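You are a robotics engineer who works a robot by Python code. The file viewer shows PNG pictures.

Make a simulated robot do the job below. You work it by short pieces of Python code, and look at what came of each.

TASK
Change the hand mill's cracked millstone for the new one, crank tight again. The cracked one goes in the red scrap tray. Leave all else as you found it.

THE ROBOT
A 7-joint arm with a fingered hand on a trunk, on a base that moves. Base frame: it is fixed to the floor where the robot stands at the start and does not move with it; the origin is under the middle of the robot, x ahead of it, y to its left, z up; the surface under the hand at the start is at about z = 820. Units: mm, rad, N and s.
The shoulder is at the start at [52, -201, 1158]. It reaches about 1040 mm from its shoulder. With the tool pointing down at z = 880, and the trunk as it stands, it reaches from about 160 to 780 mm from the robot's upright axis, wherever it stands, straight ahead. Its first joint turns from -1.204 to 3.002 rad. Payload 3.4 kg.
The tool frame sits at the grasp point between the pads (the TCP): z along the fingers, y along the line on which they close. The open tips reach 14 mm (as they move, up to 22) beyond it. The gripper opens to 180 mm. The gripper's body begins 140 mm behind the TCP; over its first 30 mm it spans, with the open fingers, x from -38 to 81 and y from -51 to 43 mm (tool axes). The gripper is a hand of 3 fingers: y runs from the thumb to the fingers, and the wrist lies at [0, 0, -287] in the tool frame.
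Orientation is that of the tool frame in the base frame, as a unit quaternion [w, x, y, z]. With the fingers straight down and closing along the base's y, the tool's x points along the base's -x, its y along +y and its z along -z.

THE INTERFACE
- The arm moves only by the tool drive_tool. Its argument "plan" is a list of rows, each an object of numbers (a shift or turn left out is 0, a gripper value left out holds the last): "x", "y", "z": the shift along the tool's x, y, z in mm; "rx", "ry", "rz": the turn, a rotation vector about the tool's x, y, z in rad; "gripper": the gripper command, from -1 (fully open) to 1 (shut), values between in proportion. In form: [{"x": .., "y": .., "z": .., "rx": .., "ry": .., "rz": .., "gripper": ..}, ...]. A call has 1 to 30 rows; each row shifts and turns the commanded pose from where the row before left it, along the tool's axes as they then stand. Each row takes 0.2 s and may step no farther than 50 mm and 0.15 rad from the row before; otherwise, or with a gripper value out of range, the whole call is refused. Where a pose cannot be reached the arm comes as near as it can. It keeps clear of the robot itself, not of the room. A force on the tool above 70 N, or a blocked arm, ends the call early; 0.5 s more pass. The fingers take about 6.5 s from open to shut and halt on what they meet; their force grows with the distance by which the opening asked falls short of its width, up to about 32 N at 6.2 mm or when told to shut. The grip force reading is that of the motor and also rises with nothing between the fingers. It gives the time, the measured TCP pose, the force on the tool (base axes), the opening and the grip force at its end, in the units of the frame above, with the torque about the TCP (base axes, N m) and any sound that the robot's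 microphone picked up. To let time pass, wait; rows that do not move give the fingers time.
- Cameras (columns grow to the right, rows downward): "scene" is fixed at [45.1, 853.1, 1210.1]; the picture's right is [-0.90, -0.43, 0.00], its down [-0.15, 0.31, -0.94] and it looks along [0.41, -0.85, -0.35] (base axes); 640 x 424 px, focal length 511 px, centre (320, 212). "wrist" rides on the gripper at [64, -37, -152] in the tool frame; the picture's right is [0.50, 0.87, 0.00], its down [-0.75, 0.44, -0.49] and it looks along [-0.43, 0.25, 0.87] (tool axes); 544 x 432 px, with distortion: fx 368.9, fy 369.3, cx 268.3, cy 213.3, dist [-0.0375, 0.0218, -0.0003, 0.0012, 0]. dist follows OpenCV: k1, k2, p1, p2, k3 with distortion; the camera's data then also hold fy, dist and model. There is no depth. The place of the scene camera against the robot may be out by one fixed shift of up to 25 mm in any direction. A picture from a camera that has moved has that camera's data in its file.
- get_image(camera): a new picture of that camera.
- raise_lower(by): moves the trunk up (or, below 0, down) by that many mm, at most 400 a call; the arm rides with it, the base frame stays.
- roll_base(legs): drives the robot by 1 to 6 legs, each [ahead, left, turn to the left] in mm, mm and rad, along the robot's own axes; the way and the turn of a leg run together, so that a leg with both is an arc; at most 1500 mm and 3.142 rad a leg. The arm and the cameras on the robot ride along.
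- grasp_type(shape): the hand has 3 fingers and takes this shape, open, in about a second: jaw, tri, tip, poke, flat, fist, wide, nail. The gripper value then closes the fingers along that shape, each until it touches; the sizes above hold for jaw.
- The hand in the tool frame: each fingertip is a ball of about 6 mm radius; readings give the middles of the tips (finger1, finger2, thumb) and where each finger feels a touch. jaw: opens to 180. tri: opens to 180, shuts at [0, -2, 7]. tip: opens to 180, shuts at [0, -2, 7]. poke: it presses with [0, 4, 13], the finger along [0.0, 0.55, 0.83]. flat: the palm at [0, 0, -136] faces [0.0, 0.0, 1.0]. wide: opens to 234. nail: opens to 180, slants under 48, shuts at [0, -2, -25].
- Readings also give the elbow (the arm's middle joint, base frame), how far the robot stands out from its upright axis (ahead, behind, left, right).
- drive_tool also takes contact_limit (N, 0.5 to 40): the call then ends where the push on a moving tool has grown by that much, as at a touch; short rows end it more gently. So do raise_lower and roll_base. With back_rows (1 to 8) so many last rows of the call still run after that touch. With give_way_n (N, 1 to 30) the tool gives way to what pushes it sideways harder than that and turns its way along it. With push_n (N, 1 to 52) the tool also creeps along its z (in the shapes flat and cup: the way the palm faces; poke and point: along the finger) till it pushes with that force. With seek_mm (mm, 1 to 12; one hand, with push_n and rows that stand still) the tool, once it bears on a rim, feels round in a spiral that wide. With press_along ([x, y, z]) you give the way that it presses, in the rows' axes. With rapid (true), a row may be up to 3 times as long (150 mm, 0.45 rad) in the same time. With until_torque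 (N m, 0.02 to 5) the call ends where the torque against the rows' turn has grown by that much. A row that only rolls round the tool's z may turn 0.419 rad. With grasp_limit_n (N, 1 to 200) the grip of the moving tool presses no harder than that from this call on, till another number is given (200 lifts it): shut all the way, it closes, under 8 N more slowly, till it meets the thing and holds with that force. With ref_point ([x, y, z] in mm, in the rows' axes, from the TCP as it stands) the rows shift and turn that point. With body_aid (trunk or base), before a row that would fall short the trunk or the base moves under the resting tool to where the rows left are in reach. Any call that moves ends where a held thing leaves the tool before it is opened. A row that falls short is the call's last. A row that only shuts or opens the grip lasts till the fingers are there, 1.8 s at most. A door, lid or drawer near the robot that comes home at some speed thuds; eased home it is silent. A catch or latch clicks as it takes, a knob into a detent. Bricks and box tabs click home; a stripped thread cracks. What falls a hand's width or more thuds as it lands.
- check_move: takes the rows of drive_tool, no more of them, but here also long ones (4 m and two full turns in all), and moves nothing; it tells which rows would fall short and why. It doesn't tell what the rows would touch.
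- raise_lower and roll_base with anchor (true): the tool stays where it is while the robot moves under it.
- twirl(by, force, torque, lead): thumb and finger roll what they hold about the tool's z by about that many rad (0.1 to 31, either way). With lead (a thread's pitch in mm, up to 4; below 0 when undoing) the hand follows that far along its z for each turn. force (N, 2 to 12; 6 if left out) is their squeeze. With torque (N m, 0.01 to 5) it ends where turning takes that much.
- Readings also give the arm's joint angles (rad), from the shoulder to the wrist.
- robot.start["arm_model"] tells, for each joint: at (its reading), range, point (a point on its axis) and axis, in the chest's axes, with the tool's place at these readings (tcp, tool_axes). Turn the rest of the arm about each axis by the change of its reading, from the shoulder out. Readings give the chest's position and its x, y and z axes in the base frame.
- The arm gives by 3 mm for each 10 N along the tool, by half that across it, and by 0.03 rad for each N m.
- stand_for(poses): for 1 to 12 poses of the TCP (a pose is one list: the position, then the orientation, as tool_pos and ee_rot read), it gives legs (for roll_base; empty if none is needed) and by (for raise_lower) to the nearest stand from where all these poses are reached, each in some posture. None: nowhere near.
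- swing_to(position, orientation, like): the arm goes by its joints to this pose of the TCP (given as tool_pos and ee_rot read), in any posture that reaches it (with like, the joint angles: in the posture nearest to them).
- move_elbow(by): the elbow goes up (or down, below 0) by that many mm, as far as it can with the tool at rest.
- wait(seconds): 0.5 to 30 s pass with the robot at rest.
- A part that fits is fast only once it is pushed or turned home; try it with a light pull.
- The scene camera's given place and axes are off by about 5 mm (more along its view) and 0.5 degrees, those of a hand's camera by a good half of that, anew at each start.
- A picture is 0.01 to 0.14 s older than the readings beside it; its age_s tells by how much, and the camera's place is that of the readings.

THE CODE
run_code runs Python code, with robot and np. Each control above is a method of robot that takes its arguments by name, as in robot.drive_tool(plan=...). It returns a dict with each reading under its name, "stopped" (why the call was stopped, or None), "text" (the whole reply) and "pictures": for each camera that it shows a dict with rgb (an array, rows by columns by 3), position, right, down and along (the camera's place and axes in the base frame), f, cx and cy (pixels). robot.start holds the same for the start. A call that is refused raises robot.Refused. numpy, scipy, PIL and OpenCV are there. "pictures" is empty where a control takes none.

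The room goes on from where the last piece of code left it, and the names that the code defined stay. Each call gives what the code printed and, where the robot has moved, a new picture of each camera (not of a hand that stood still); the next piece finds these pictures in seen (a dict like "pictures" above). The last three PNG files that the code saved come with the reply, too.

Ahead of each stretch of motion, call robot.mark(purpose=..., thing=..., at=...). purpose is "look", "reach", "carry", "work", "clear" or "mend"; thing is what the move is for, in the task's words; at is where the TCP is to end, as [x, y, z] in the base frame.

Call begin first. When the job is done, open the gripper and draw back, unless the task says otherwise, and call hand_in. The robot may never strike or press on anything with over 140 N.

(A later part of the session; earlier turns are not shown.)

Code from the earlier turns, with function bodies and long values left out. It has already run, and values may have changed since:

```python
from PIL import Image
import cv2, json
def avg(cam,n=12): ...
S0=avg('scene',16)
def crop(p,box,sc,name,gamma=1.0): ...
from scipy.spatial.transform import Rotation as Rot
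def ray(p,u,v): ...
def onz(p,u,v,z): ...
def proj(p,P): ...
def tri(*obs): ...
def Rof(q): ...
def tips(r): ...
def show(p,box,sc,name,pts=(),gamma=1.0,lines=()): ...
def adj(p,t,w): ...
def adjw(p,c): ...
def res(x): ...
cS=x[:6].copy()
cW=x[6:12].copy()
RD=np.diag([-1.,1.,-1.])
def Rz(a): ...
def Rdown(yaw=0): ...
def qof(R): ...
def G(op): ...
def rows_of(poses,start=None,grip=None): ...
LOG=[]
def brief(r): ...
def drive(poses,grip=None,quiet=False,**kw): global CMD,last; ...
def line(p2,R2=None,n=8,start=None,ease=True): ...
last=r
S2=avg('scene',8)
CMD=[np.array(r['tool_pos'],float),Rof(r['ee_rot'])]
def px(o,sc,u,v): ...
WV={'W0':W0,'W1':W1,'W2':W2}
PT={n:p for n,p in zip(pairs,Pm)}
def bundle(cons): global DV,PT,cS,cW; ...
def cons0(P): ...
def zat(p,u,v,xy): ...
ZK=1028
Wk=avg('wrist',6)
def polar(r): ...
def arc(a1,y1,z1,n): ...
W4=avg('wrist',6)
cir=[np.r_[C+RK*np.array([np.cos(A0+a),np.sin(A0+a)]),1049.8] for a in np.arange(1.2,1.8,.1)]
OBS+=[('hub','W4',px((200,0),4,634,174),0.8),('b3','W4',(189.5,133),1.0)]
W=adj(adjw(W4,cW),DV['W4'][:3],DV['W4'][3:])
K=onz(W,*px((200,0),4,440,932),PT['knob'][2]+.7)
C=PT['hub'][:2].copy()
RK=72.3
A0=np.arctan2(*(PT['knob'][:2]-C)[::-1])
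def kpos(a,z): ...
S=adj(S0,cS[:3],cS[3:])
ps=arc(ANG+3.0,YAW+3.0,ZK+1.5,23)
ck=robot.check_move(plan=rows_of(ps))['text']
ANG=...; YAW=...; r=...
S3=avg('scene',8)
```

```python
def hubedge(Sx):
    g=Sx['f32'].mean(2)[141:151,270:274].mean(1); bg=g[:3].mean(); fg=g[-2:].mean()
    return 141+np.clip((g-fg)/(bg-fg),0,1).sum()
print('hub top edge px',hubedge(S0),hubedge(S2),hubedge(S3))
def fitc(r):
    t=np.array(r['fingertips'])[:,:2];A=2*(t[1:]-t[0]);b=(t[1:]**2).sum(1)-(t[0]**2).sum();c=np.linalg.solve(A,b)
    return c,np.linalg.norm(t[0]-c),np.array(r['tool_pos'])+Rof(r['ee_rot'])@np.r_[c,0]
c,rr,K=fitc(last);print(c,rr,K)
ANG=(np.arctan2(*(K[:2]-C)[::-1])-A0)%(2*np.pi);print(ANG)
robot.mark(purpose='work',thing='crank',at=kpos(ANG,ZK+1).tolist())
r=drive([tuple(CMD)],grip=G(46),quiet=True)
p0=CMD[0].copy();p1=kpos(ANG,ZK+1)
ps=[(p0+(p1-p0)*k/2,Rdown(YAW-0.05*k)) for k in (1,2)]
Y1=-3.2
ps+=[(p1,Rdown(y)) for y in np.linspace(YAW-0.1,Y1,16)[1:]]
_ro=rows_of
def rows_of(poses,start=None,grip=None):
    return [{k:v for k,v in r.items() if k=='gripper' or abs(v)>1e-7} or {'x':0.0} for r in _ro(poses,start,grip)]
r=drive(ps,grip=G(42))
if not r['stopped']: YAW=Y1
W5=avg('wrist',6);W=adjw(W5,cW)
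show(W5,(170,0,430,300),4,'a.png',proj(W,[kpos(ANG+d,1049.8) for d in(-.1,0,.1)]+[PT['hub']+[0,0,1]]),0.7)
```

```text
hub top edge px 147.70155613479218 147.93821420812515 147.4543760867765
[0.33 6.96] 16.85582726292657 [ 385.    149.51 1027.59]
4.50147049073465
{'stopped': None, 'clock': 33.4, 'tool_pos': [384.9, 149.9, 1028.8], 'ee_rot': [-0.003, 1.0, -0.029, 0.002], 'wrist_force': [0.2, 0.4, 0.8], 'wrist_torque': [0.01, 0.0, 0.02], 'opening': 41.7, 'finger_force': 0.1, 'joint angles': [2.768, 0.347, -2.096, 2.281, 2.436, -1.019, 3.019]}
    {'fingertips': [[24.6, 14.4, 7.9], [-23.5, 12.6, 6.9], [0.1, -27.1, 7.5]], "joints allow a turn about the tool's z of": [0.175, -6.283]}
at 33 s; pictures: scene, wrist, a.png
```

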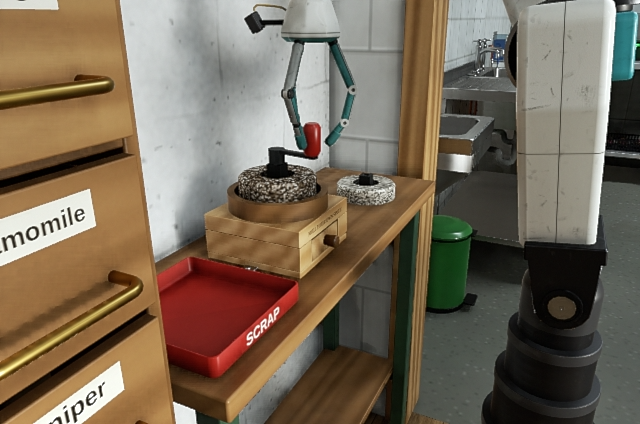

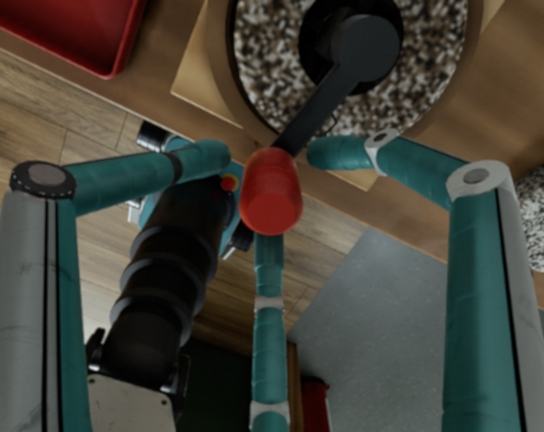

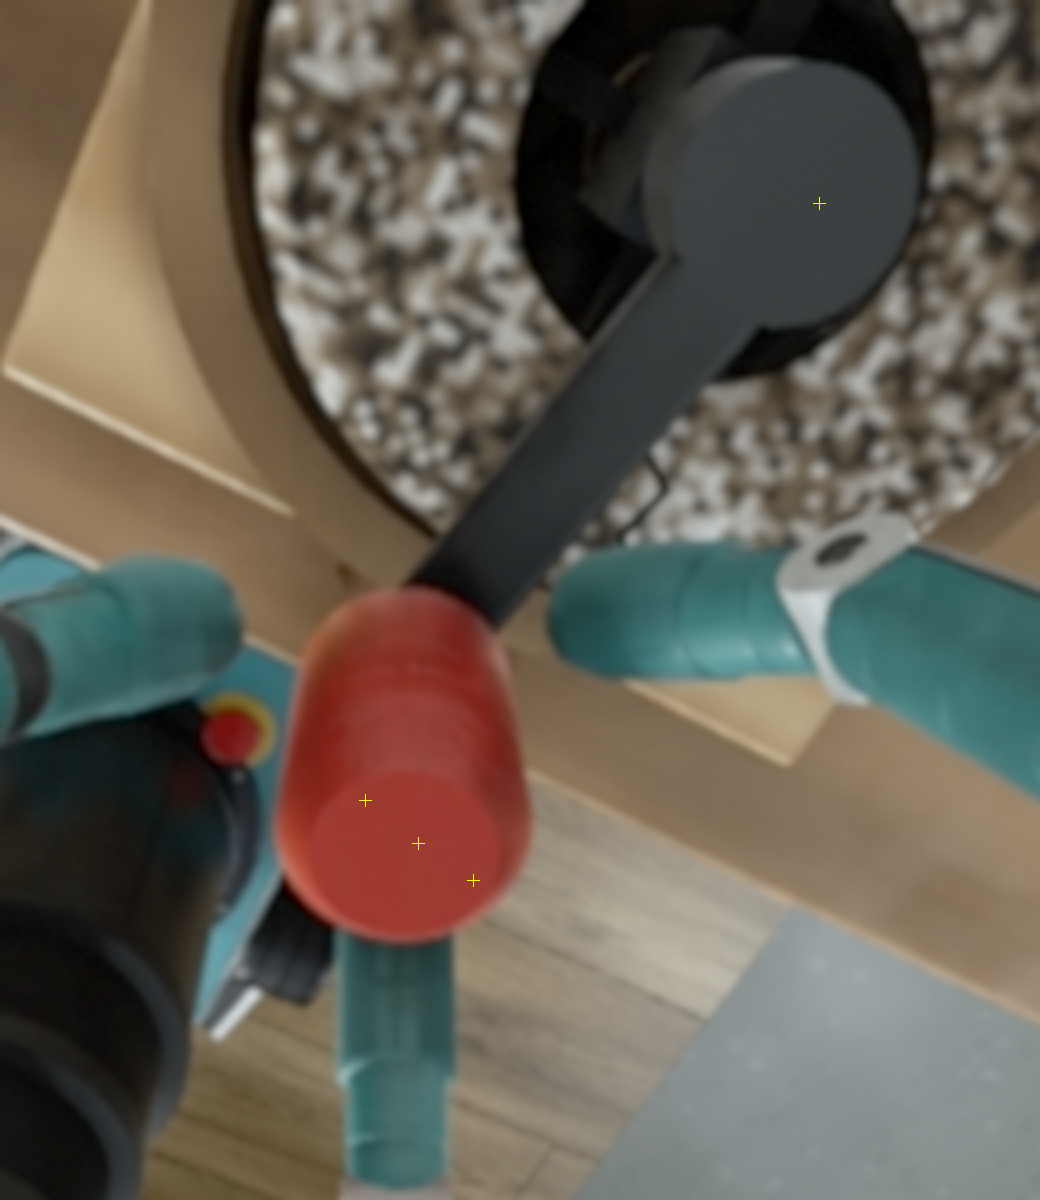

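```python
WV['W5']=W5
PT['hub5']=PT['hub']+[0,0,1];PT['b4']=np.array([368,45,899.])
OBS+=[('hub5','W5',px((170,0),4,798,197),0.8),('b1','W5',px((170,0),4,4,374),0.8),('b4','W5',px((170,0),4,790,768),0.8),('b4','S',px((190,95),5,785,511),0.7)]
def cons1(P): return cons0(P)+[(P['hub5']-P['hub']-[0,0,1])/0.2,[(P['b4'][2]-P['b1'][2])/.3],(P['b1']+P['b3']-P['b2']-P['b4'])[:2]/0.5,((P['b1']+P['b3']+P['b2']+P['b4'])[:2]/4-P['hub'][:2])/0.5]
bundle(cons1)
C=PT['hub'][:2].copy()
r=drive([tuple(CMD)]*2,grip=G(21),grasp_limit_n=200);print(fitc(r))
```

```text
cost 25.328075232027032 [-11.01   0.13 -11.38] [ 6.98 -1.47 -4.35] [-0.48  0.75 -1.47] [ 2.76 -0.04 -0.37]
knob [ 455.32   60.67 1048.73]
hub [456.45 134.22 997.31]
stone [456.   134.28 957.02]
b1 [368.54 224.5  899.13]
b2 [546.54 222.41 899.08]
b3 [544.21  44.19 899.08]
hub5 [456.5  134.28 998.3 ]
b4 [366.04  46.34 899.15]
{'stopped': None, 'clock': 35.4, 'tool_pos': [384.1, 150.8, 1027.9], 'ee_rot': [-0.002, 1.0, -0.029, 0.001], 'wrist_force': [-1.8, -0.1, -0.2], 'wrist_torque': [-0.02, 0.04, 0.03], 'opening': 24.9, 'finger_force': 20.8, 'joint angles': [2.766, 0.346, -2.096, 2.283, 2.435, -1.018, 3.019]}
    {'mean force': [-0.47, -0.17, 0.06], 'fingertips': [[14.9, 8.1, 6.5], [-14.9, 9.2, 7.1], [-0.1, -15.0, 5.9]], 'touch': [[12.4, 7.0, 6.9], [-13.2, 7.9, 7.1], [-0.7, -12.1, 5.8]], "joints allow a turn about the tool's z of": [0.175, -6.283]}
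(array([-0.26,  1.53]), np.float64(16.526756877060457), array([ 383.75,  149.29, 1027.89]))
at 35 s; pictures: scene, wrist
```

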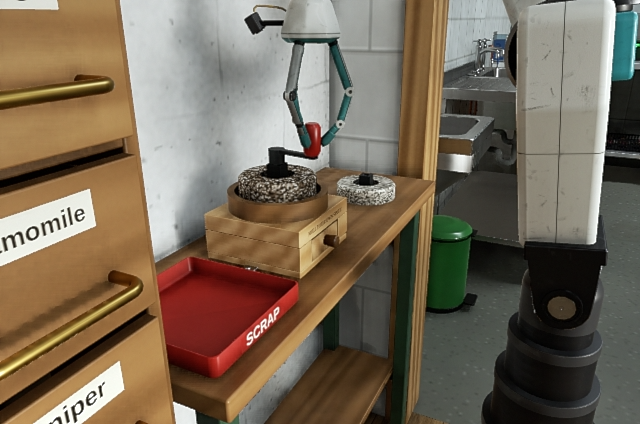

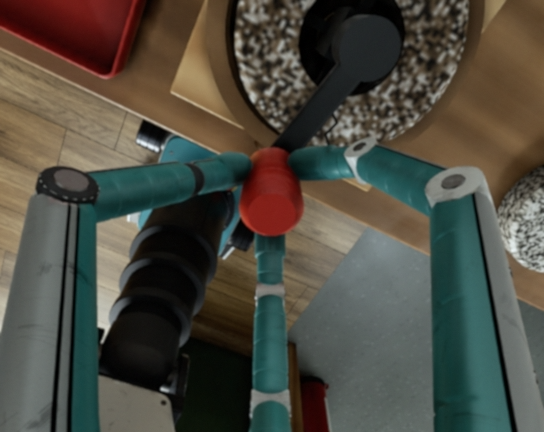

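```python
CMD=[np.array([384.5,150.35,1028.3]),Rdown(YAW)]
def orbit(da,dz,n):
    p,R=CMD;c=np.r_[C,0]
    return [(c+Rz(da*t)@(p-c)+[0,0,dz*t],Rz(da*t)@R) for t in np.arange(1,n+1)/n]
def crank(da,dz,n,still=2,**kw):
    global ANG,YAW
    ps=orbit(da,dz,n)
    ck=robot.check_move(plan=rows_of(ps))['text']
    if not ck.startswith('every'): print(ck);return None
    robot.mark(purpose='work',thing='crank',at=ps[-1][0].tolist())
    r=drive(ps+[ps[-1]]*still,**kw);polar(r)
    if not r['stopped']: ANG+=da;YAW+=da
    return r
r=crank(3.6,2.2,26,still=0)
if r and not r['stopped'] and np.linalg.norm(r['wrist_force'])<12 and r['wrist_force'][2]<-2.2:
    r=crank(2.5,0.7,18,still=3)
S3=avg('scene',8);S=adj(S0,cS[:3],cS[3:]);show(S3,(220,90,340,200),8,'a.png',proj(S,list(PT.values())),0.7);print(ANG,YAW,hubedge(S3))
```

```text
{'stopped': None, 'clock': 41.1, 'tool_pos': [528.6, 148.9, 1028.4], 'ee_rot': [-0.001, -0.198, 0.98, 0.002], 'wrist_force': [-2.8, -1.6, -3.6], 'wrist_torque': [-0.02, 0.02, 0.0], 'opening': 25.1, 'finger_force': 21.8, 'joint angles': [2.135, 0.468, -1.674, 1.906, 1.991, -1.543, -0.557]}
    {'fingertips': [[14.9, 9.0, 6.4], [-14.9, 9.2, 7.1], [-0.1, -15.0, 5.9]], 'touch': [[11.9, 7.1, 6.6], [-13.4, 6.5, 6.7], [0.4, -12.4, 6.0]], "joints allow a turn about the tool's z of": [4.189, -2.443]}
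radius 73.6 ang 1.785 z 1028.4  Frad -3.1 Ftan -1.0 Fz -3.6
{'stopped': None, 'clock': 45.4, 'tool_pos': [388.4, 163.5, 1029.1], 'ee_rot': [-0.001, 0.993, -0.12, 0.001], 'wrist_force': [-1.6, 2.2, -2.3], 'wrist_torque': [0.0, 0.02, 0.04], 'opening': 25.3, 'finger_force': 21.8, 'joint angles': [1.941, 0.508, -1.297, 2.295, 2.007, -1.707, -2.621]}
    {'mean force': [-2.15, 2.77, -3.71], 'fingertips': [[15.3, 8.4, 7.0], [-14.9, 9.2, 7.1], [0.0, -15.1, 6.9]], 'touch': [[11.9, 7.8, 7.4], [-13.6, 6.7, 7.0], [0.1, -12.3, 5.9]], "joints allow a turn about the tool's z of": [6.283, -0.349]}
radius 74.1 ang 4.320 z 1029.1  Frad 3.1 Ftan -1.7 Fz -3.7
10.60147049073465 2.9 146.87364675743632
at 45 s; pictures: scene, wrist, a.png
```

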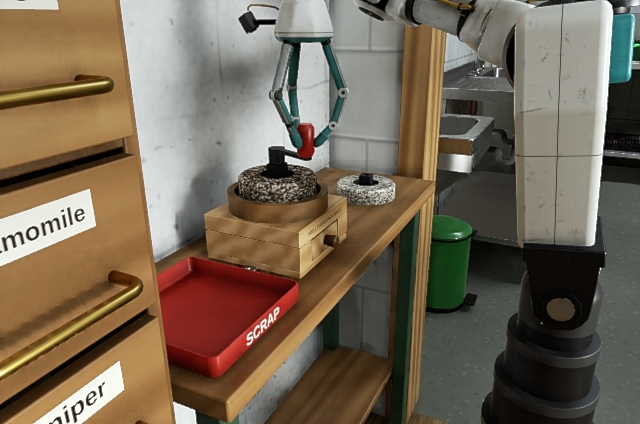

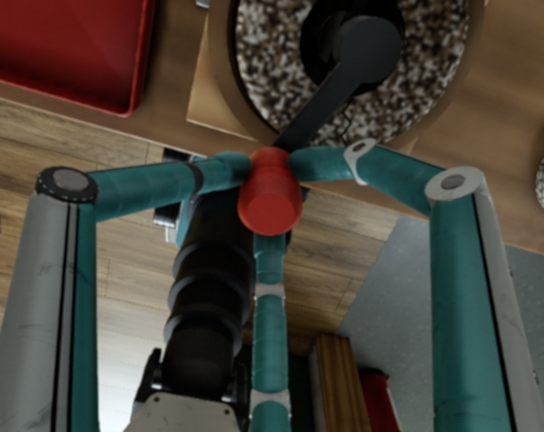

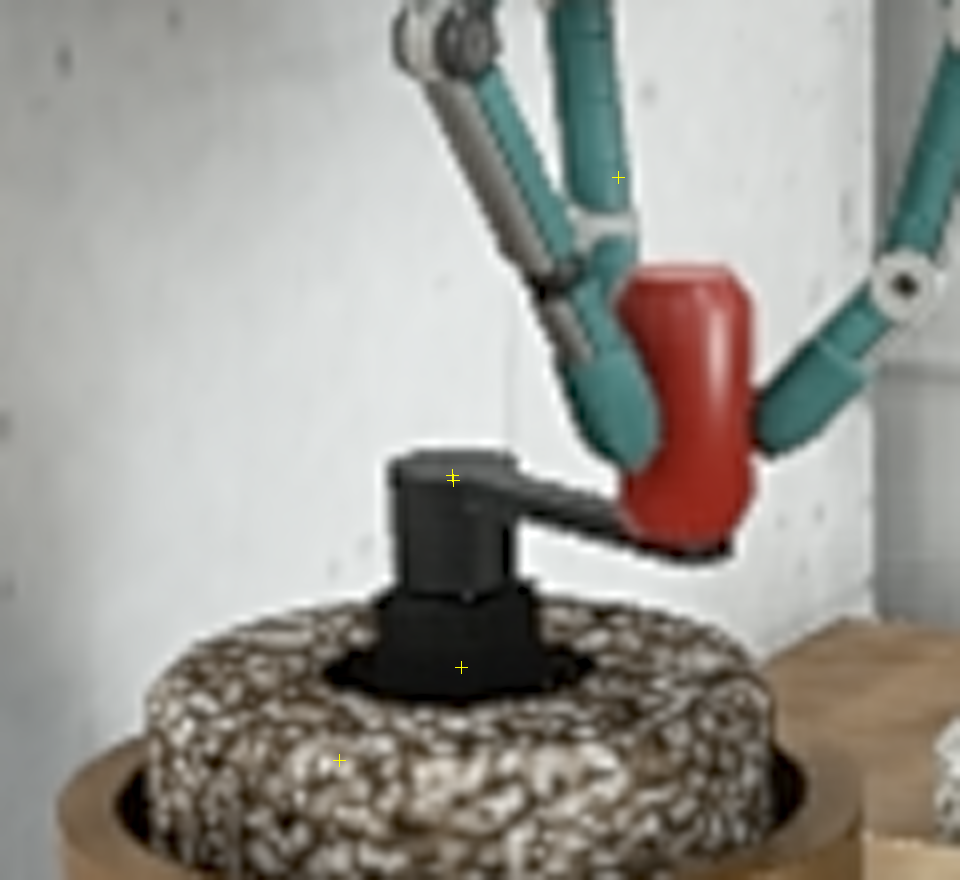

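```python
def rewind(Y1,zk):
    global YAW,CMD
    c,rr,K=fitc(last)
    d=K[:2]-C;K=np.r_[C+73.5*d/np.linalg.norm(d),zk]
    robot.mark(purpose='work',thing='crank',at=K.tolist())
    r=drive([tuple(CMD)],grip=G(42),quiet=True)
    CMD=[np.array(r['tool_pos']),CMD[1]]
    n=int(np.ceil((abs(Y1-YAW)-0.12)/0.41));sg=np.sign(Y1-YAW)
    ps=[(K,Rdown(y)) for y in np.linspace(YAW+sg*0.12,Y1,n+1)]
    r=drive(ps,quiet=True)
    if r['stopped']: brief(r);return False
    YAW=Y1;pa=np.array(r['tool_pos'])
    r=drive([tuple(CMD)]*2,grip=G(21));print(fitc(r))
    CMD=[(pa+np.array(r['tool_pos']))/2,CMD[1]]
    return 22<r['opening']<28 and r['finger_force']>10
if rewind(-3.0,1029.5):
    r=crank(3.0,2.2,22,still=2)
    if r and not r['stopped'] and np.linalg.norm(r['wrist_force'])<12 and r['mean force'][2]<-2.2 and np.linalg.norm(r['wrist_torque'][:2])<0.08:
        r=crank(2.9,0.7,21,still=3)
S3=avg('scene',8);show(S3,(220,90,340,200),8,'a.png',proj(S,list(PT.values())),0.7);print(ANG,YAW,hubedge(S3))
```

```text
{'stopped': None, 'clock': 53.8, 'tool_pos': [390.0, 161.0, 1031.1], 'ee_rot': [-0.002, 0.998, 0.067, -0.003], 'wrist_force': [0.3, 1.4, -0.7], 'wrist_torque': [0.0, 0.0, -0.02], 'opening': 26.8, 'finger_force': 30.2, 'joint angles': [2.717, 0.347, -2.044, 2.244, 2.416, -1.072, 2.857]}
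    {'mean force': [0.26, 0.38, 0.16], 'fingertips': [[12.4, 9.2, 6.0], [-15.5, 10.1, 5.2], [0.3, -16.4, 5.8]], 'touch': [[9.7, 7.1, 5.7], [-13.3, 7.7, 6.0], [-0.6, -13.7, 6.6]], "joints allow a turn about the tool's z of": [0.349, -6.283]}
(array([-1.85,  0.28]), np.float64(16.815216369967942), array([ 388.2 ,  160.48, 1031.11]))
{'stopped': None, 'clock': 59.1, 'tool_pos': [518.8, 97.3, 1031.9], 'ee_rot': [-0.003, 0.003, 1.0, 0.002], 'wrist_force': [-4.4, 4.4, -2.2], 'wrist_torque': [0.04, 0.03, -0.15], 'opening': 26.8, 'finger_force': 30.8, 'joint angles': [2.197, 0.599, -1.724, 1.995, 2.023, -1.532, -0.209]}
    {'mean force': [-4.41, 3.63, -2.02], 'fingertips': [[11.7, 8.2, 6.8], [-15.0, 9.2, 5.5], [-0.2, -18.1, 5.6]], 'touch': [[9.9, 5.6, 6.0], [-12.9, 6.7, 5.9], [-0.6, -15.3, 5.9]], "joints allow a turn about the tool's z of": [3.84, -2.793]}
radius 72.5 ang 1.050 z 1031.9  Frad -5.6 Ftan 0.9 Fz -2.0
13.60147049073465 0.0 145.30673585363007
at 59 s; pictures: scene, wrist, a.png
```

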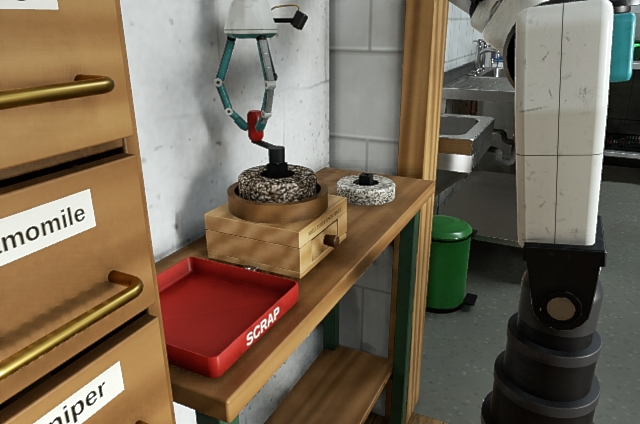

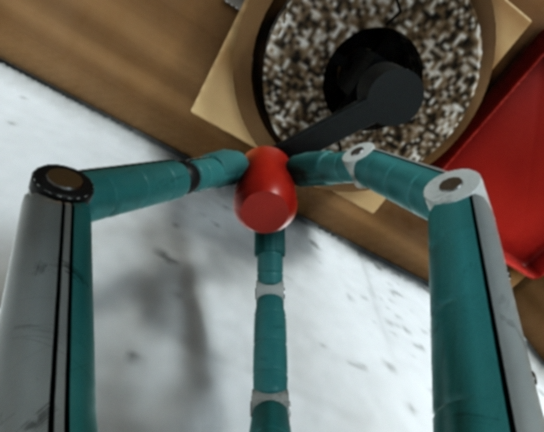

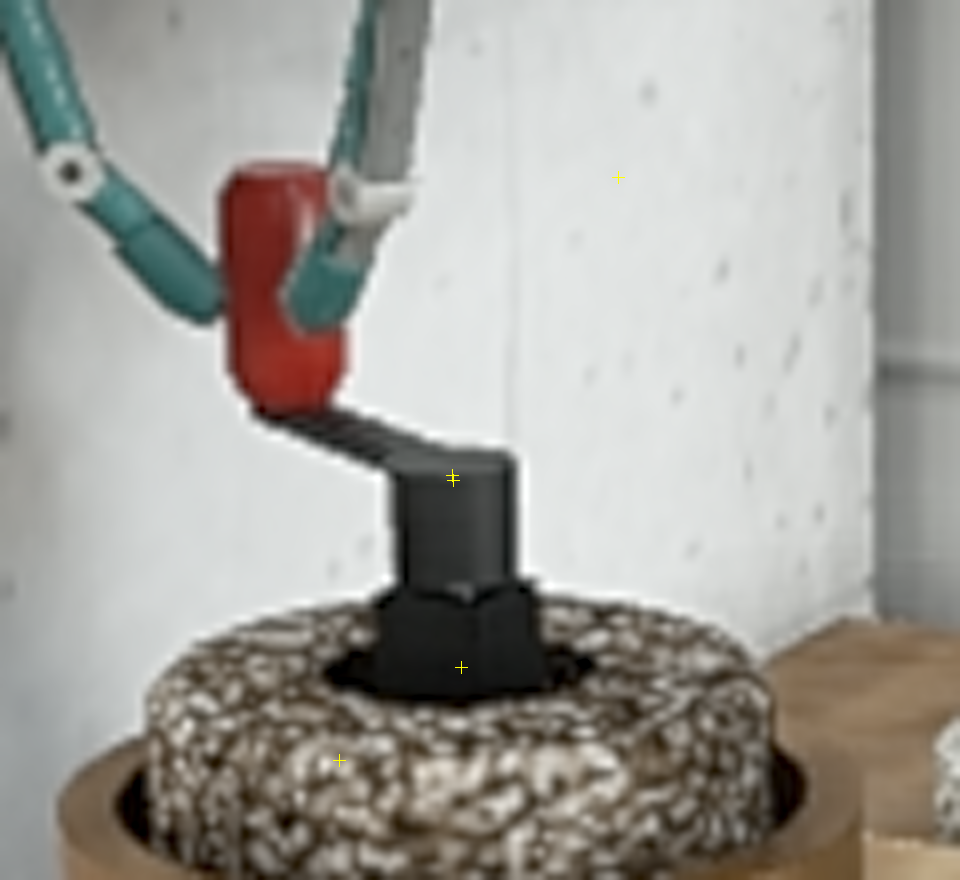

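```python
r=crank(2.9,2.2,21,still=3)
S3=avg('scene',8);show(S3,(220,90,340,200),8,'a.png',proj(S,list(PT.values())),0.7);print(ANG,YAW,hubedge(S3))
```

```text
{'stopped': None, 'clock': 64.0, 'tool_pos': [406.8, 185.7, 1033.5], 'ee_rot': [-0.002, 0.992, -0.126, 0.0], 'wrist_force': [0.4, 1.0, -7.0], 'wrist_torque': [0.0, 0.03, -0.02], 'opening': 26.7, 'finger_force': 29.2, 'joint angles': [1.941, 0.445, -1.314, 2.217, 1.983, -1.714, -2.628]}
    {'mean force': [0.75, 0.55, -7.66], 'fingertips': [[13.4, 6.3, 6.3], [-15.7, 8.0, 6.4], [0.1, -18.5, 6.3]], 'touch': [[10.5, 5.1, 5.8], [-12.5, 6.1, 6.2], [-1.5, -15.9, 5.7]], "joints allow a turn about the tool's z of": [6.283, -0.349]}
radius 71.5 ang 3.922 z 1033.5  Frad -0.1 Ftan -0.9 Fz -7.7
16.50147049073465 2.9 146.7165731207603
at 64 s; pictures: scene, wrist, a.png
```

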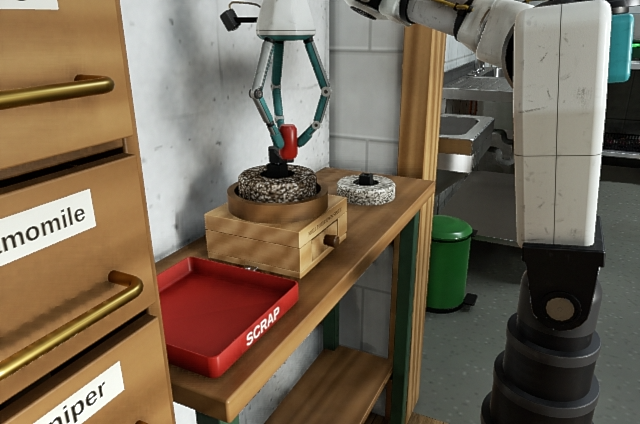

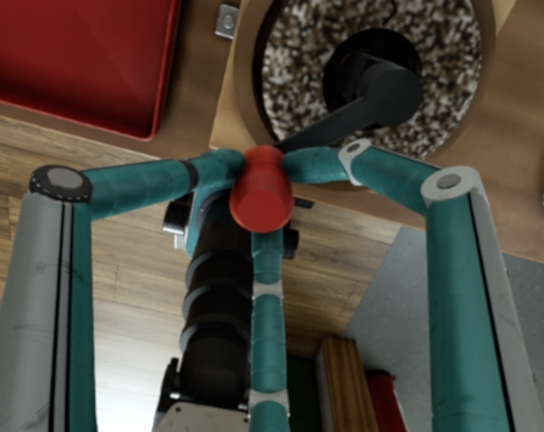

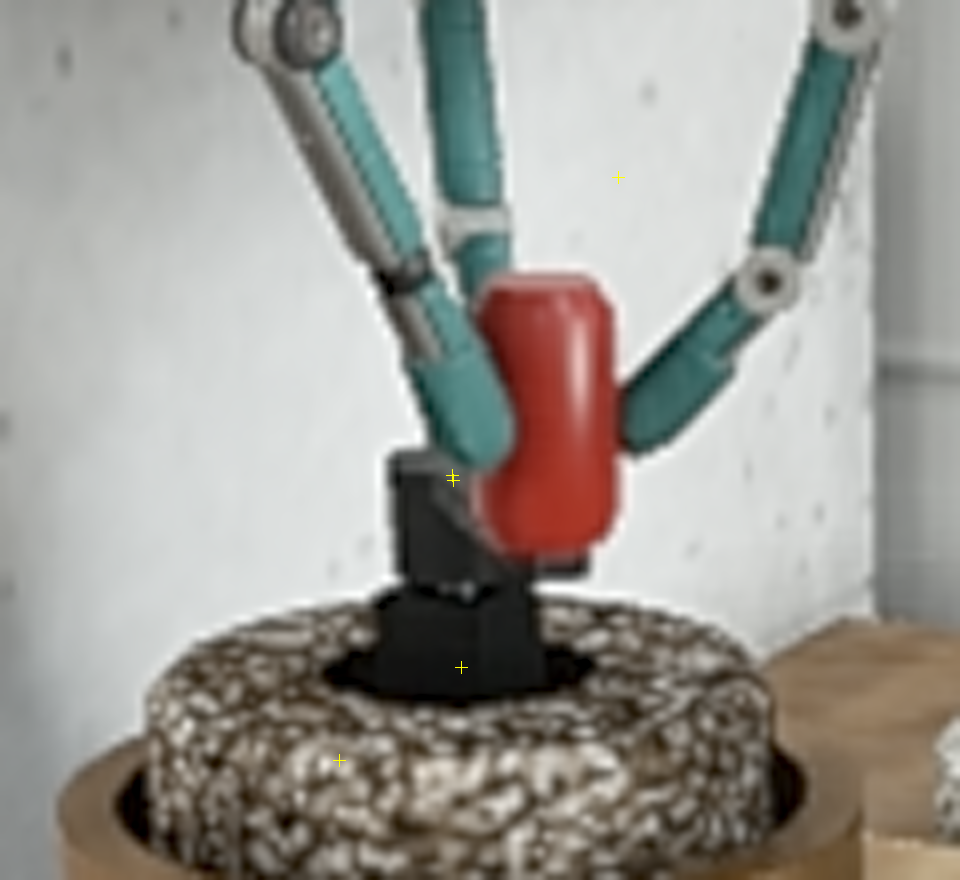

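```python
for Sx in (S2,S3):
    print(np.round(Sx['f32'].mean(2)[143:152,267:276]).astype(int))
S4=S3
# hub in the wrist picture over the last stroke
L=[r for r in LOG[-3:]]
ims=[]
for r_ in L:
    p=r_['pictures'].get('wrist')
    print(r_['clock'],r_['tool_pos'],p is not None)
    if p is not None:
        a=cv2.resize(p['rgb'][20:250,220:440],None,fx=3,fy=3,interpolation=cv2.INTER_CUBIC);ims.append((255*(a/255)**.55).astype(np.uint8))
if ims: Image.fromarray(np.hstack([ims[0],ims[-1]])).save('a.png')
ims=[]
for r_ in LOG:
    p=r_['pictures'].get('scene')
    if p is not None and r_['clock']>20: print(r_['clock'],hubedge({'f32':p['rgb'].astype(float)}))
crop(S4,(260,138,300,182),20,'b.png',0.5)
```

```text
[[218 219 219 219 218 214 213 216 215]
 [218 220 218 218 216 215 215 218 217]
 [219 219 218 217 216 216 218 223 224]
 [220 222 224 223 222 224 229 238 243]
 [223 230 234 224 207 188 139  96  93]
 [229 204 109  87  82  76  59  49  48]
 [232 109  46  54  56  56  59  61  62]
 [235 107  33  50  58  58  65  65  66]
 [233 138  42  22  26  27  30  30  29]]
[[218 219 220 222 228 213  77  23  36]
 [219 222 225 225 232 242  93  24  35]
 [223 231 235 227 211 201  95  38  35]
 [231 206 109  86  81  79  55  51  44]
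 [235 110  39  47  51  52  56  61  66]
 [240 102  31  48  53  55  62  62  65]
 [240  94  14  19  20  20  23  35  50]
 [239  99  17  16  15  15  16  32  34]
 [235 139  41  15  17  18  18  35  42]]
53.8 [390.0, 161.0, 1031.1] False
59.1 [518.8, 97.3, 1031.9] False
64.0 [406.8, 185.7, 1033.5] False
at 64 s; pictures: b.png
```

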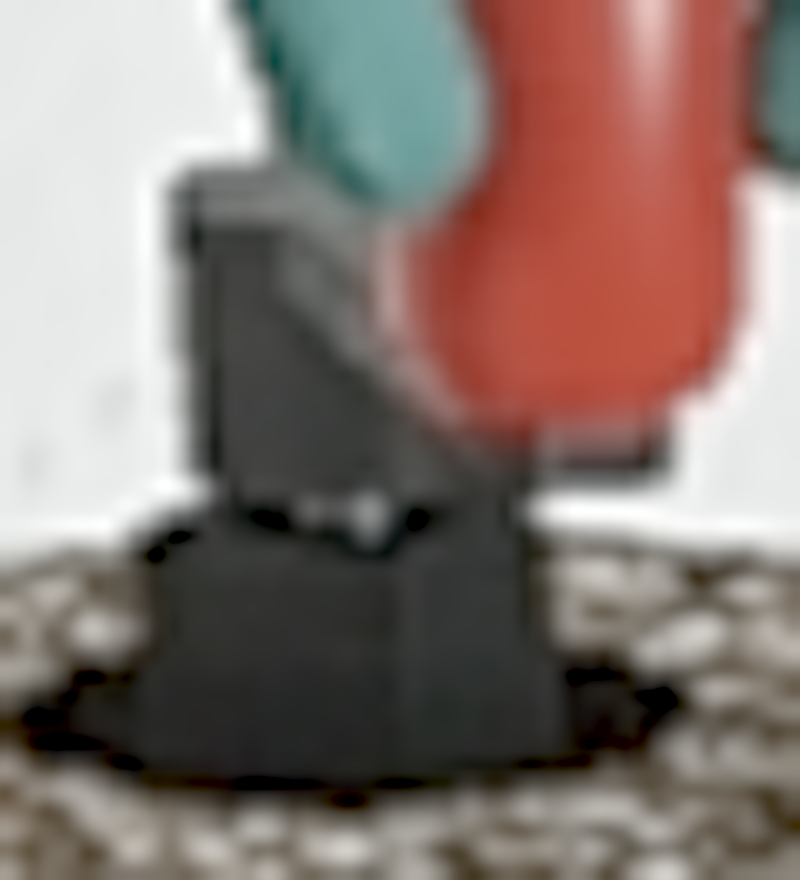

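```python
if rewind(-3.0,1031.5):
    Wa=avg('wrist',4)
    r=crank(3.0,3.0,22,still=2)
    if r and not r['stopped'] and np.linalg.norm(r['wrist_force'])<12 and np.linalg.norm(r['mean force'])>2.6:
        r=crank(2.9,0.6,21,still=3)
S3=avg('scene',8);show(S3,(220,90,340,200),8,'a.png',proj(S,list(PT.values())),0.7);print(ANG,YAW,hubedge(S3))
```

```text
{'stopped': None, 'clock': 71.2, 'tool_pos': [404.7, 187.4, 1035.5], 'ee_rot': [0.001, 0.998, 0.067, -0.002], 'wrist_force': [-0.4, 1.1, -0.2], 'wrist_torque': [-0.01, 0.04, -0.03], 'opening': 26.5, 'finger_force': 27.0, 'joint angles': [2.724, 0.253, -2.061, 2.15, 2.466, -1.056, 2.812]}
    {'mean force': [-0.19, 0.31, -0.11], 'fingertips': [[14.0, 8.4, 5.6], [-15.2, 7.9, 7.1], [-0.7, -14.6, 5.2]], 'touch': [[11.8, 7.2, 5.8], [-11.8, 6.8, 6.5], [-0.2, -12.7, 5.9]], "joints allow a turn about the tool's z of": [0.524, -6.283]}
(array([-0.49,  1.46]), np.float64(16.061918472230534), array([ 404.41,  185.89, 1035.5 ]))
{'stopped': None, 'clock': 76.2, 'tool_pos': [500.1, 74.2, 1038.0], 'ee_rot': [-0.002, 0.004, 1.0, -0.002], 'wrist_force': [0.9, 0.8, -0.1], 'wrist_torque': [0.04, -0.01, -0.14], 'opening': 26.2, 'finger_force': 24.8, 'joint angles': [2.194, 0.67, -1.682, 2.065, 2.025, -1.576, -0.188]}
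    {'mean force': [1.5, 0.6, 0.64], 'fingertips': [[14.8, 9.5, 6.0], [-14.7, 5.7, 5.3], [-0.7, -14.6, 5.2]], 'touch': [[13.0, 7.4, 5.8], [-13.4, 4.7, 7.2], [0.1, -12.9, 6.0]], "joints allow a turn about the tool's z of": [3.84, -2.967]}
radius 74.2 ang 0.642 z 1038.0  Frad 0.4 Ftan 1.6 Fz 0.6
19.50147049073465 0.0 146.19681620839364
at 76 s; pictures: scene, wrist, a.png
```

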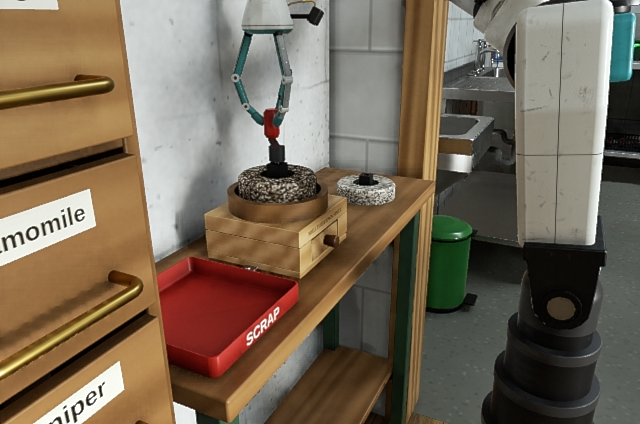

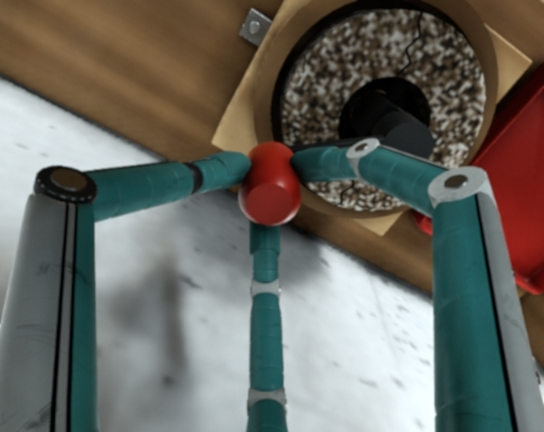

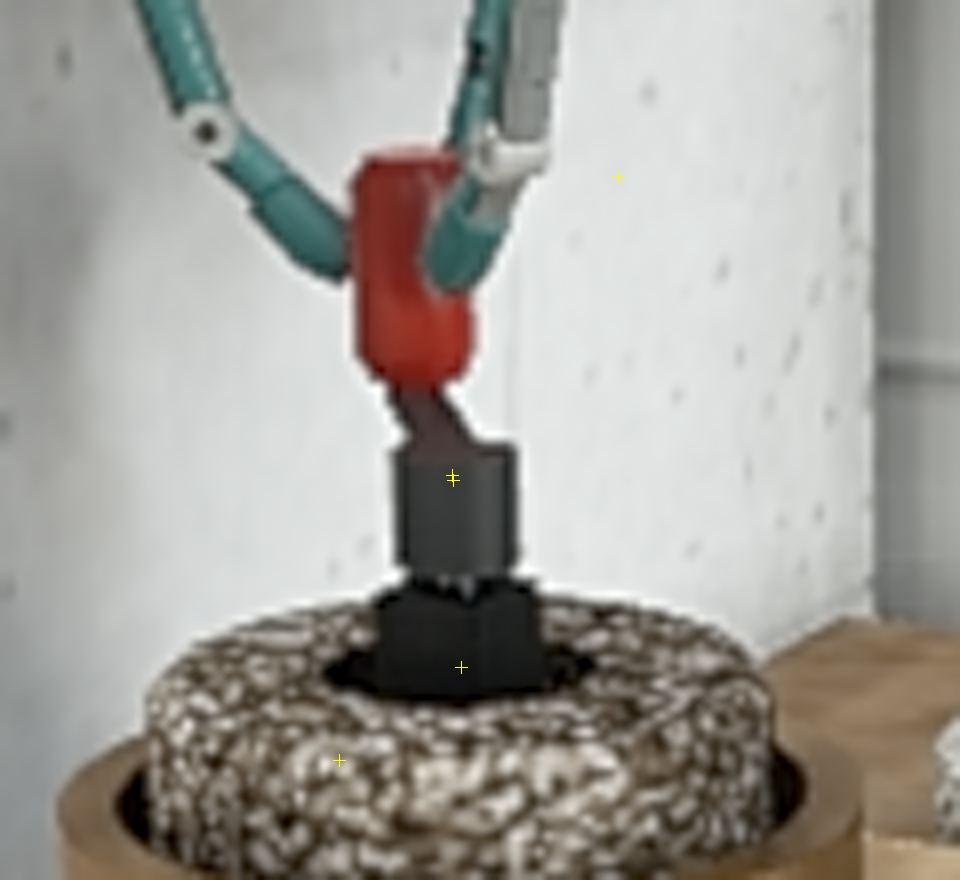

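```python
robot.mark(purpose='carry',thing='crank',at=[500,-60,905])
r=drive(line(CMD[0]+[0,0,28],None,8,ease=False)+[(CMD[0]+[0,0,28],CMD[1])]*3,contact_limit=7)
S5=avg('scene',8);show(S5,(220,80,340,190),8,'a.png',proj(S,list(PT.values())),0.6)
W6=avg('wrist',6);show(W6,(220,40,480,260),4,'b.png',gamma=0.55);r6=r
```

```text
{'stopped': 'stopped in row 11: the held thing left the tool; the commanded pose is now the measured one', 'clock': 78.6, 'tool_pos': [498.8, 72.7, 1066.0], 'ee_rot': [-0.001, 0.004, 1.0, -0.001], 'wrist_force': [1.0, 0.5, -1.1], 'wrist_torque': [0.01, -0.02, 0.0], 'opening': 19.2, 'finger_force': 0.1, 'joint angles': [2.239, 0.66, -1.663, 2.025, 2.077, -1.611, -0.208]}
    {'mean force': [0.16, -0.16, -0.1], 'fingertips': [[13.8, 8.2, 7.6], [-12.5, 8.4, 6.4], [-0.3, -17.2, 6.8]], "joints allow a turn about the tool's z of": [3.84, -2.793], 'stopped in row 11': 'the held thing left the tool; the commanded pose is now the measured one'}
at 79 s; pictures: scene, wrist, a.png, b.png
```

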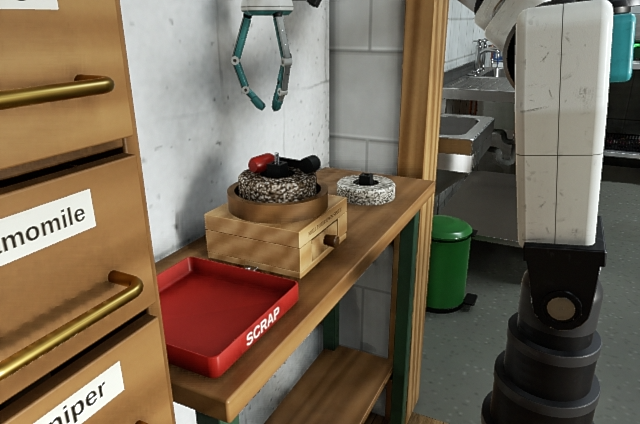

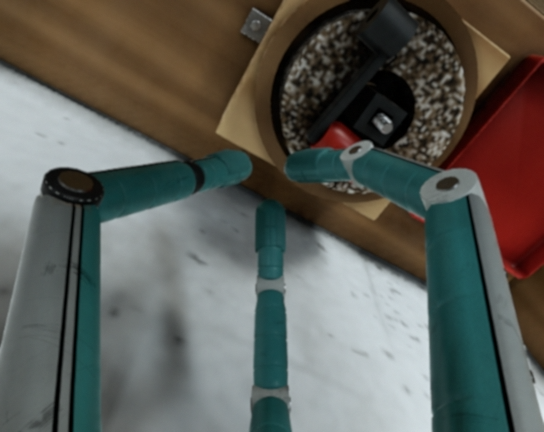

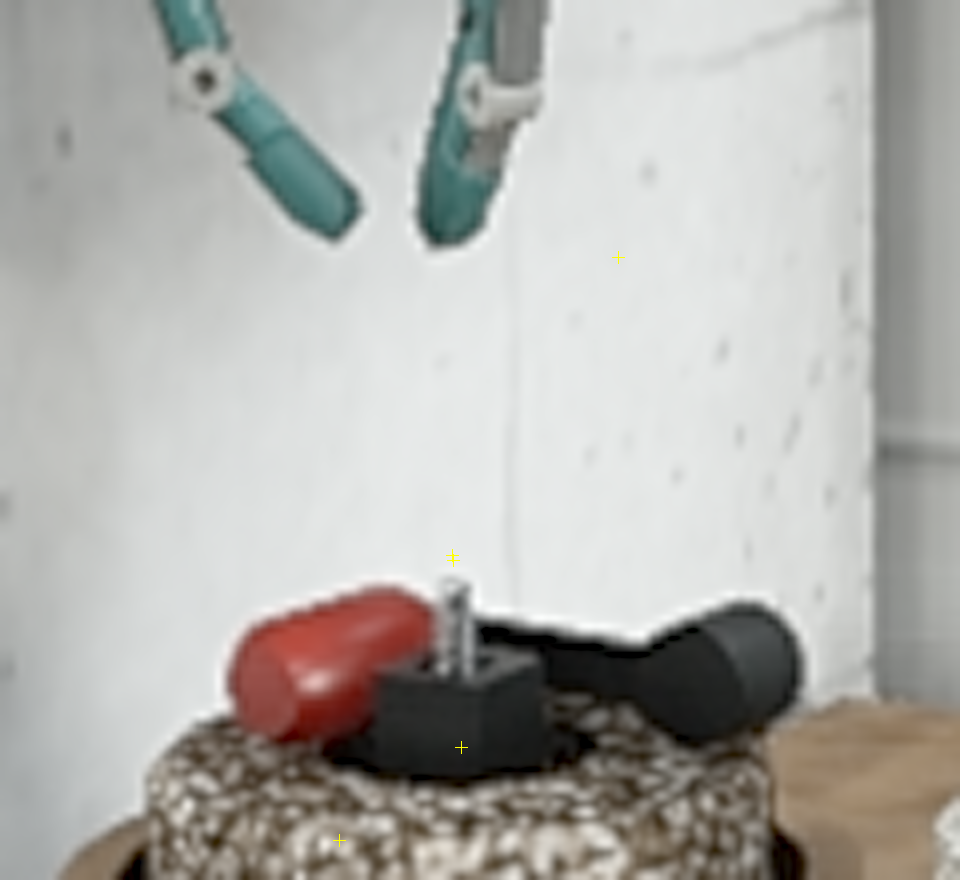

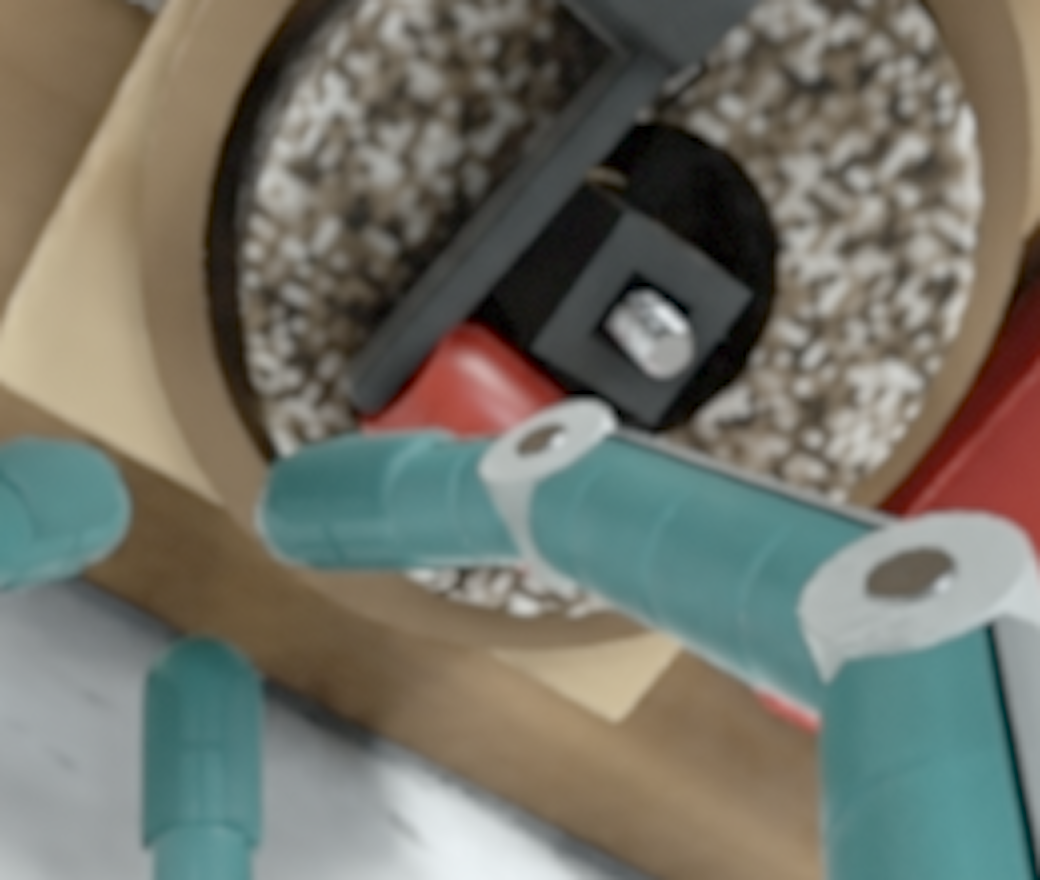

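```python
show(W6,(270,0,480,200),5,'a.png',gamma=0.5)
show(S5,(240,140,330,190),12,'b.png',gamma=0.55)
print(r6['text'])
```

```text
clock: 78.6
tool_pos: [498.8, 72.7, 1066.0]
ee_rot: [-0.001, 0.004, 1.0, -0.001]
wrist_force: [1.0, 0.5, -1.1]
mean force: [0.16, -0.16, -0.1]
wrist_torque: [0.01, -0.02, 0.0]
opening: 19.2
finger_force: 0.1
shape: jaw
fingertips: [[13.8, 8.2, 7.6], [-12.5, 8.4, 6.4], [-0.3, -17.2, 6.8]]
joint angles: [2.239, 0.66, -1.663, 2.025, 2.077, -1.611, -0.208]
elbow: [328.7, -249.2, 1327.6]
joints allow a turn about the tool's z of: [3.84, -2.793]
trunk travel left (down, up): [-265.0, 277.0]
robot x, y, heading: [1.2, 166.6, 0.004]
stands out: [562.0, 257.0, 245.0, 486.0]
chest position: [35.8, 158.3, 1158.0]
chest axes: [[0.994, 0.0019, -0.1097], [-0.0015, 1.0, 0.0036], [0.1097, -0.0034, 0.994]]
stopped in row 11: the held thing left the tool; the commanded pose is now the measured one
at 79 s; pictures: a.png, b.png
```

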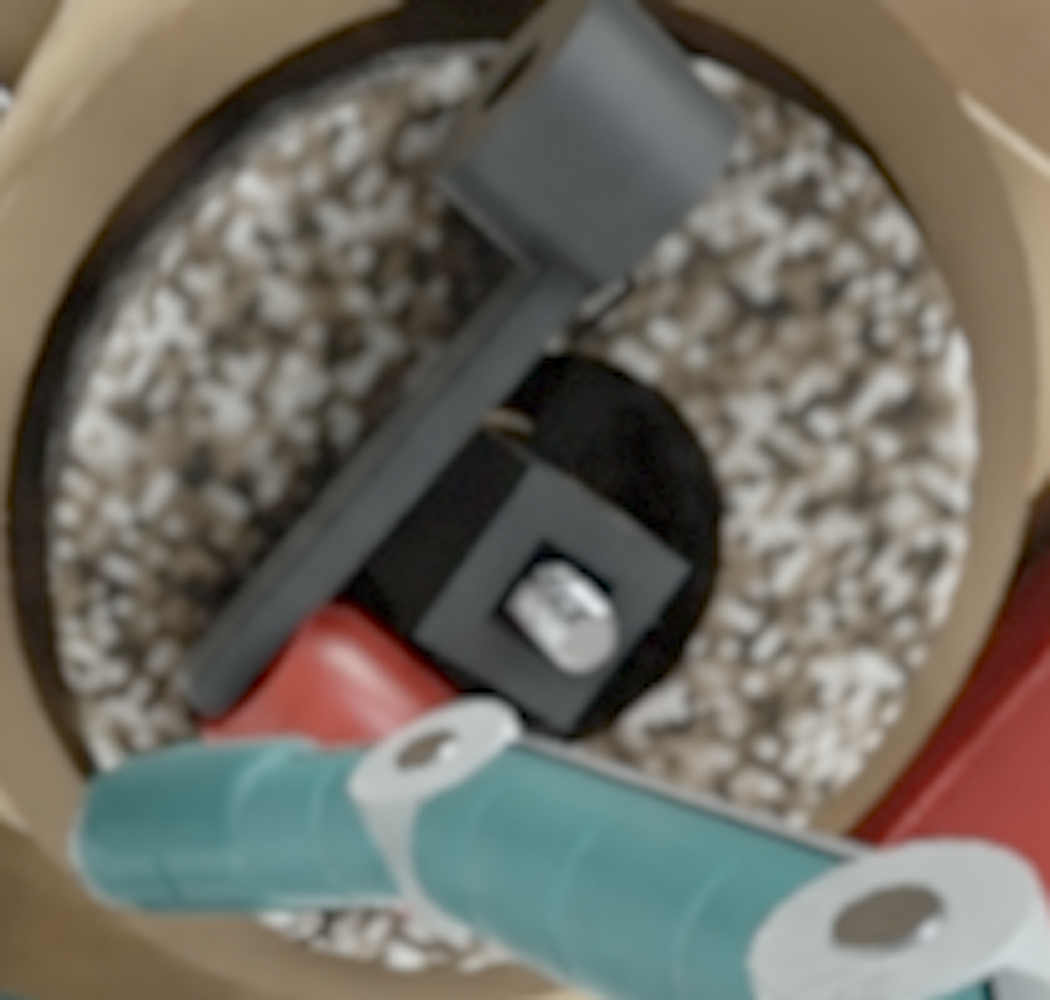

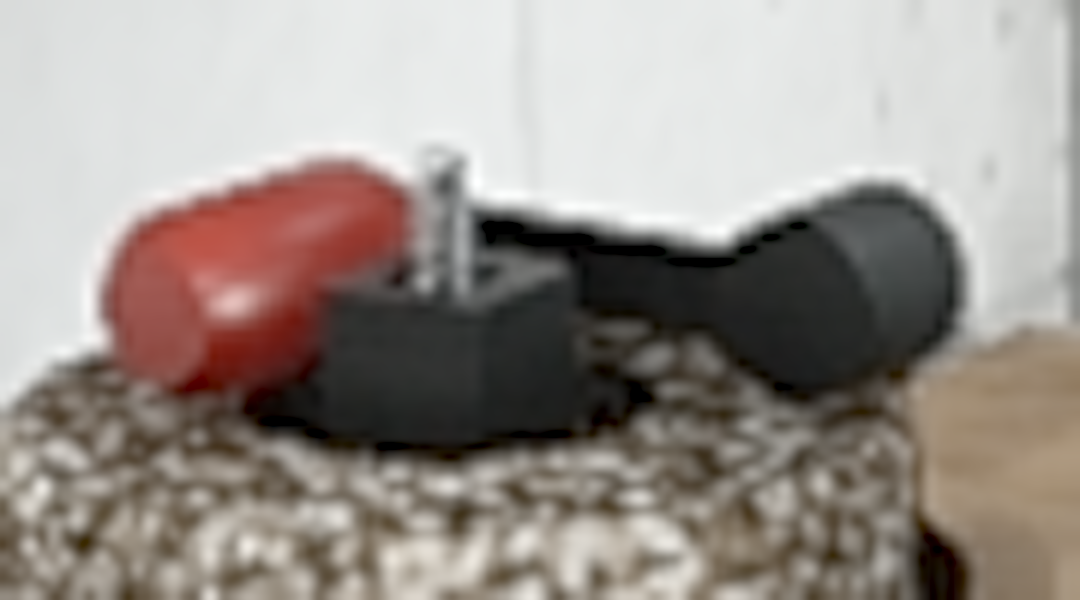

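```python
W=adjw(W6,cW);w6=lambda u,v:px((270,0),5,u,v);s5=lambda u,v:px((240,140),12,u,v)
print('spindle top',tri((W,*w6(586,642)),(S,*s5(441,156))))
for n,uv in dict(a=(535,459),b=(691,568),c=(572,733),d=(414,635)).items(): print('boss',n,onz(W,*w6(*uv),974.5))
for n,uv in dict(a=(548,541),b=(611,585),d=(499,612)).items(): print('hole',n,onz(W,*w6(*uv),974.5))
for n,uv in dict(armtop_hub=(586,291),armtop_end=(217,718),armbot_end=(188,697),armbot_hub=(548,265)).items(): print(n,onz(W,*w6(*uv),977))
for n,uv in dict(h1=(738,122),h2=(440,175)).items(): print(n,onz(W,*w6(*uv),970))
def circle(c,ax,r,n=32):
    ax=np.array(ax,float);a=np.cross(ax,[.3,.5,.81]);a/=np.linalg.norm(a);b=np.cross(ax,a)
    return np.array([c+r*(np.cos(t)*a+np.sin(t)*b) for t in np.linspace(0,2*np.pi,n+1)])
def crank_lines(o,e,u):
    o,e,u=map(lambda v:np.array(v,float),(o,e,u));w=np.cross(u,e);k=o+73.5*e
    L=[circle(o,u,13),circle(o-23*u,u,13),circle(o-23*u,u,4.5),circle(k+51*u,u,9),circle(k+45*u,u,13),circle(k+8*u,u,13)]
    for h in (0,-5): L.append(np.array([o+h*u+a*e+b*w for a,b in((11,7),(80,7),(80,-7),(11,-7))]))
    return L
a=onz(W,*w6(586,291),977);b=onz(W,*w6(217,718),977);e=(b-a)/np.linalg.norm(b-a);u=np.cross([0,0,1],e);o=a-11*e-[0,0,7]
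print(o,e,u,np.linalg.norm(b-a))
show(W6,(270,0,480,200),5,'a.png',gamma=0.5,lines=[proj(W,l) for l in crank_lines(o,e,u)])
show(S5,(240,140,330,190),12,'b.png',gamma=0.55,lines=[proj(S,l) for l in crank_lines(o,e,u)])
```

```text
spindle top (array([457.69, 134.16, 992.34]), [1.2, 1.2])
boss a [444.52 121.54 974.5 ]
boss b [445.41 148.3  974.5 ]
boss c [471.54 148.78 974.5 ]
boss d [471.22 121.53 974.5 ]
hole a [452.1  129.51 974.5 ]
hole b [452.54 140.45 974.5 ]
hole d [462.96 129.63 974.5 ]
armtop_hub [425.22 113.78 977.  ]
armtop_end [493.68 104.02 977.  ]
armbot_end [493.15  98.98 977.  ]
armbot_hub [425.19 107.88 977.  ]
h1 [400.34 120.04 970.  ]
h2 [423.24  92.   970.  ]
[414.33 115.34 970.  ] [ 0.99 -0.14  0.  ] [ 0.14  0.99 -0.  ] 69.15295989393044
at 79 s; pictures: a.png, b.png
```

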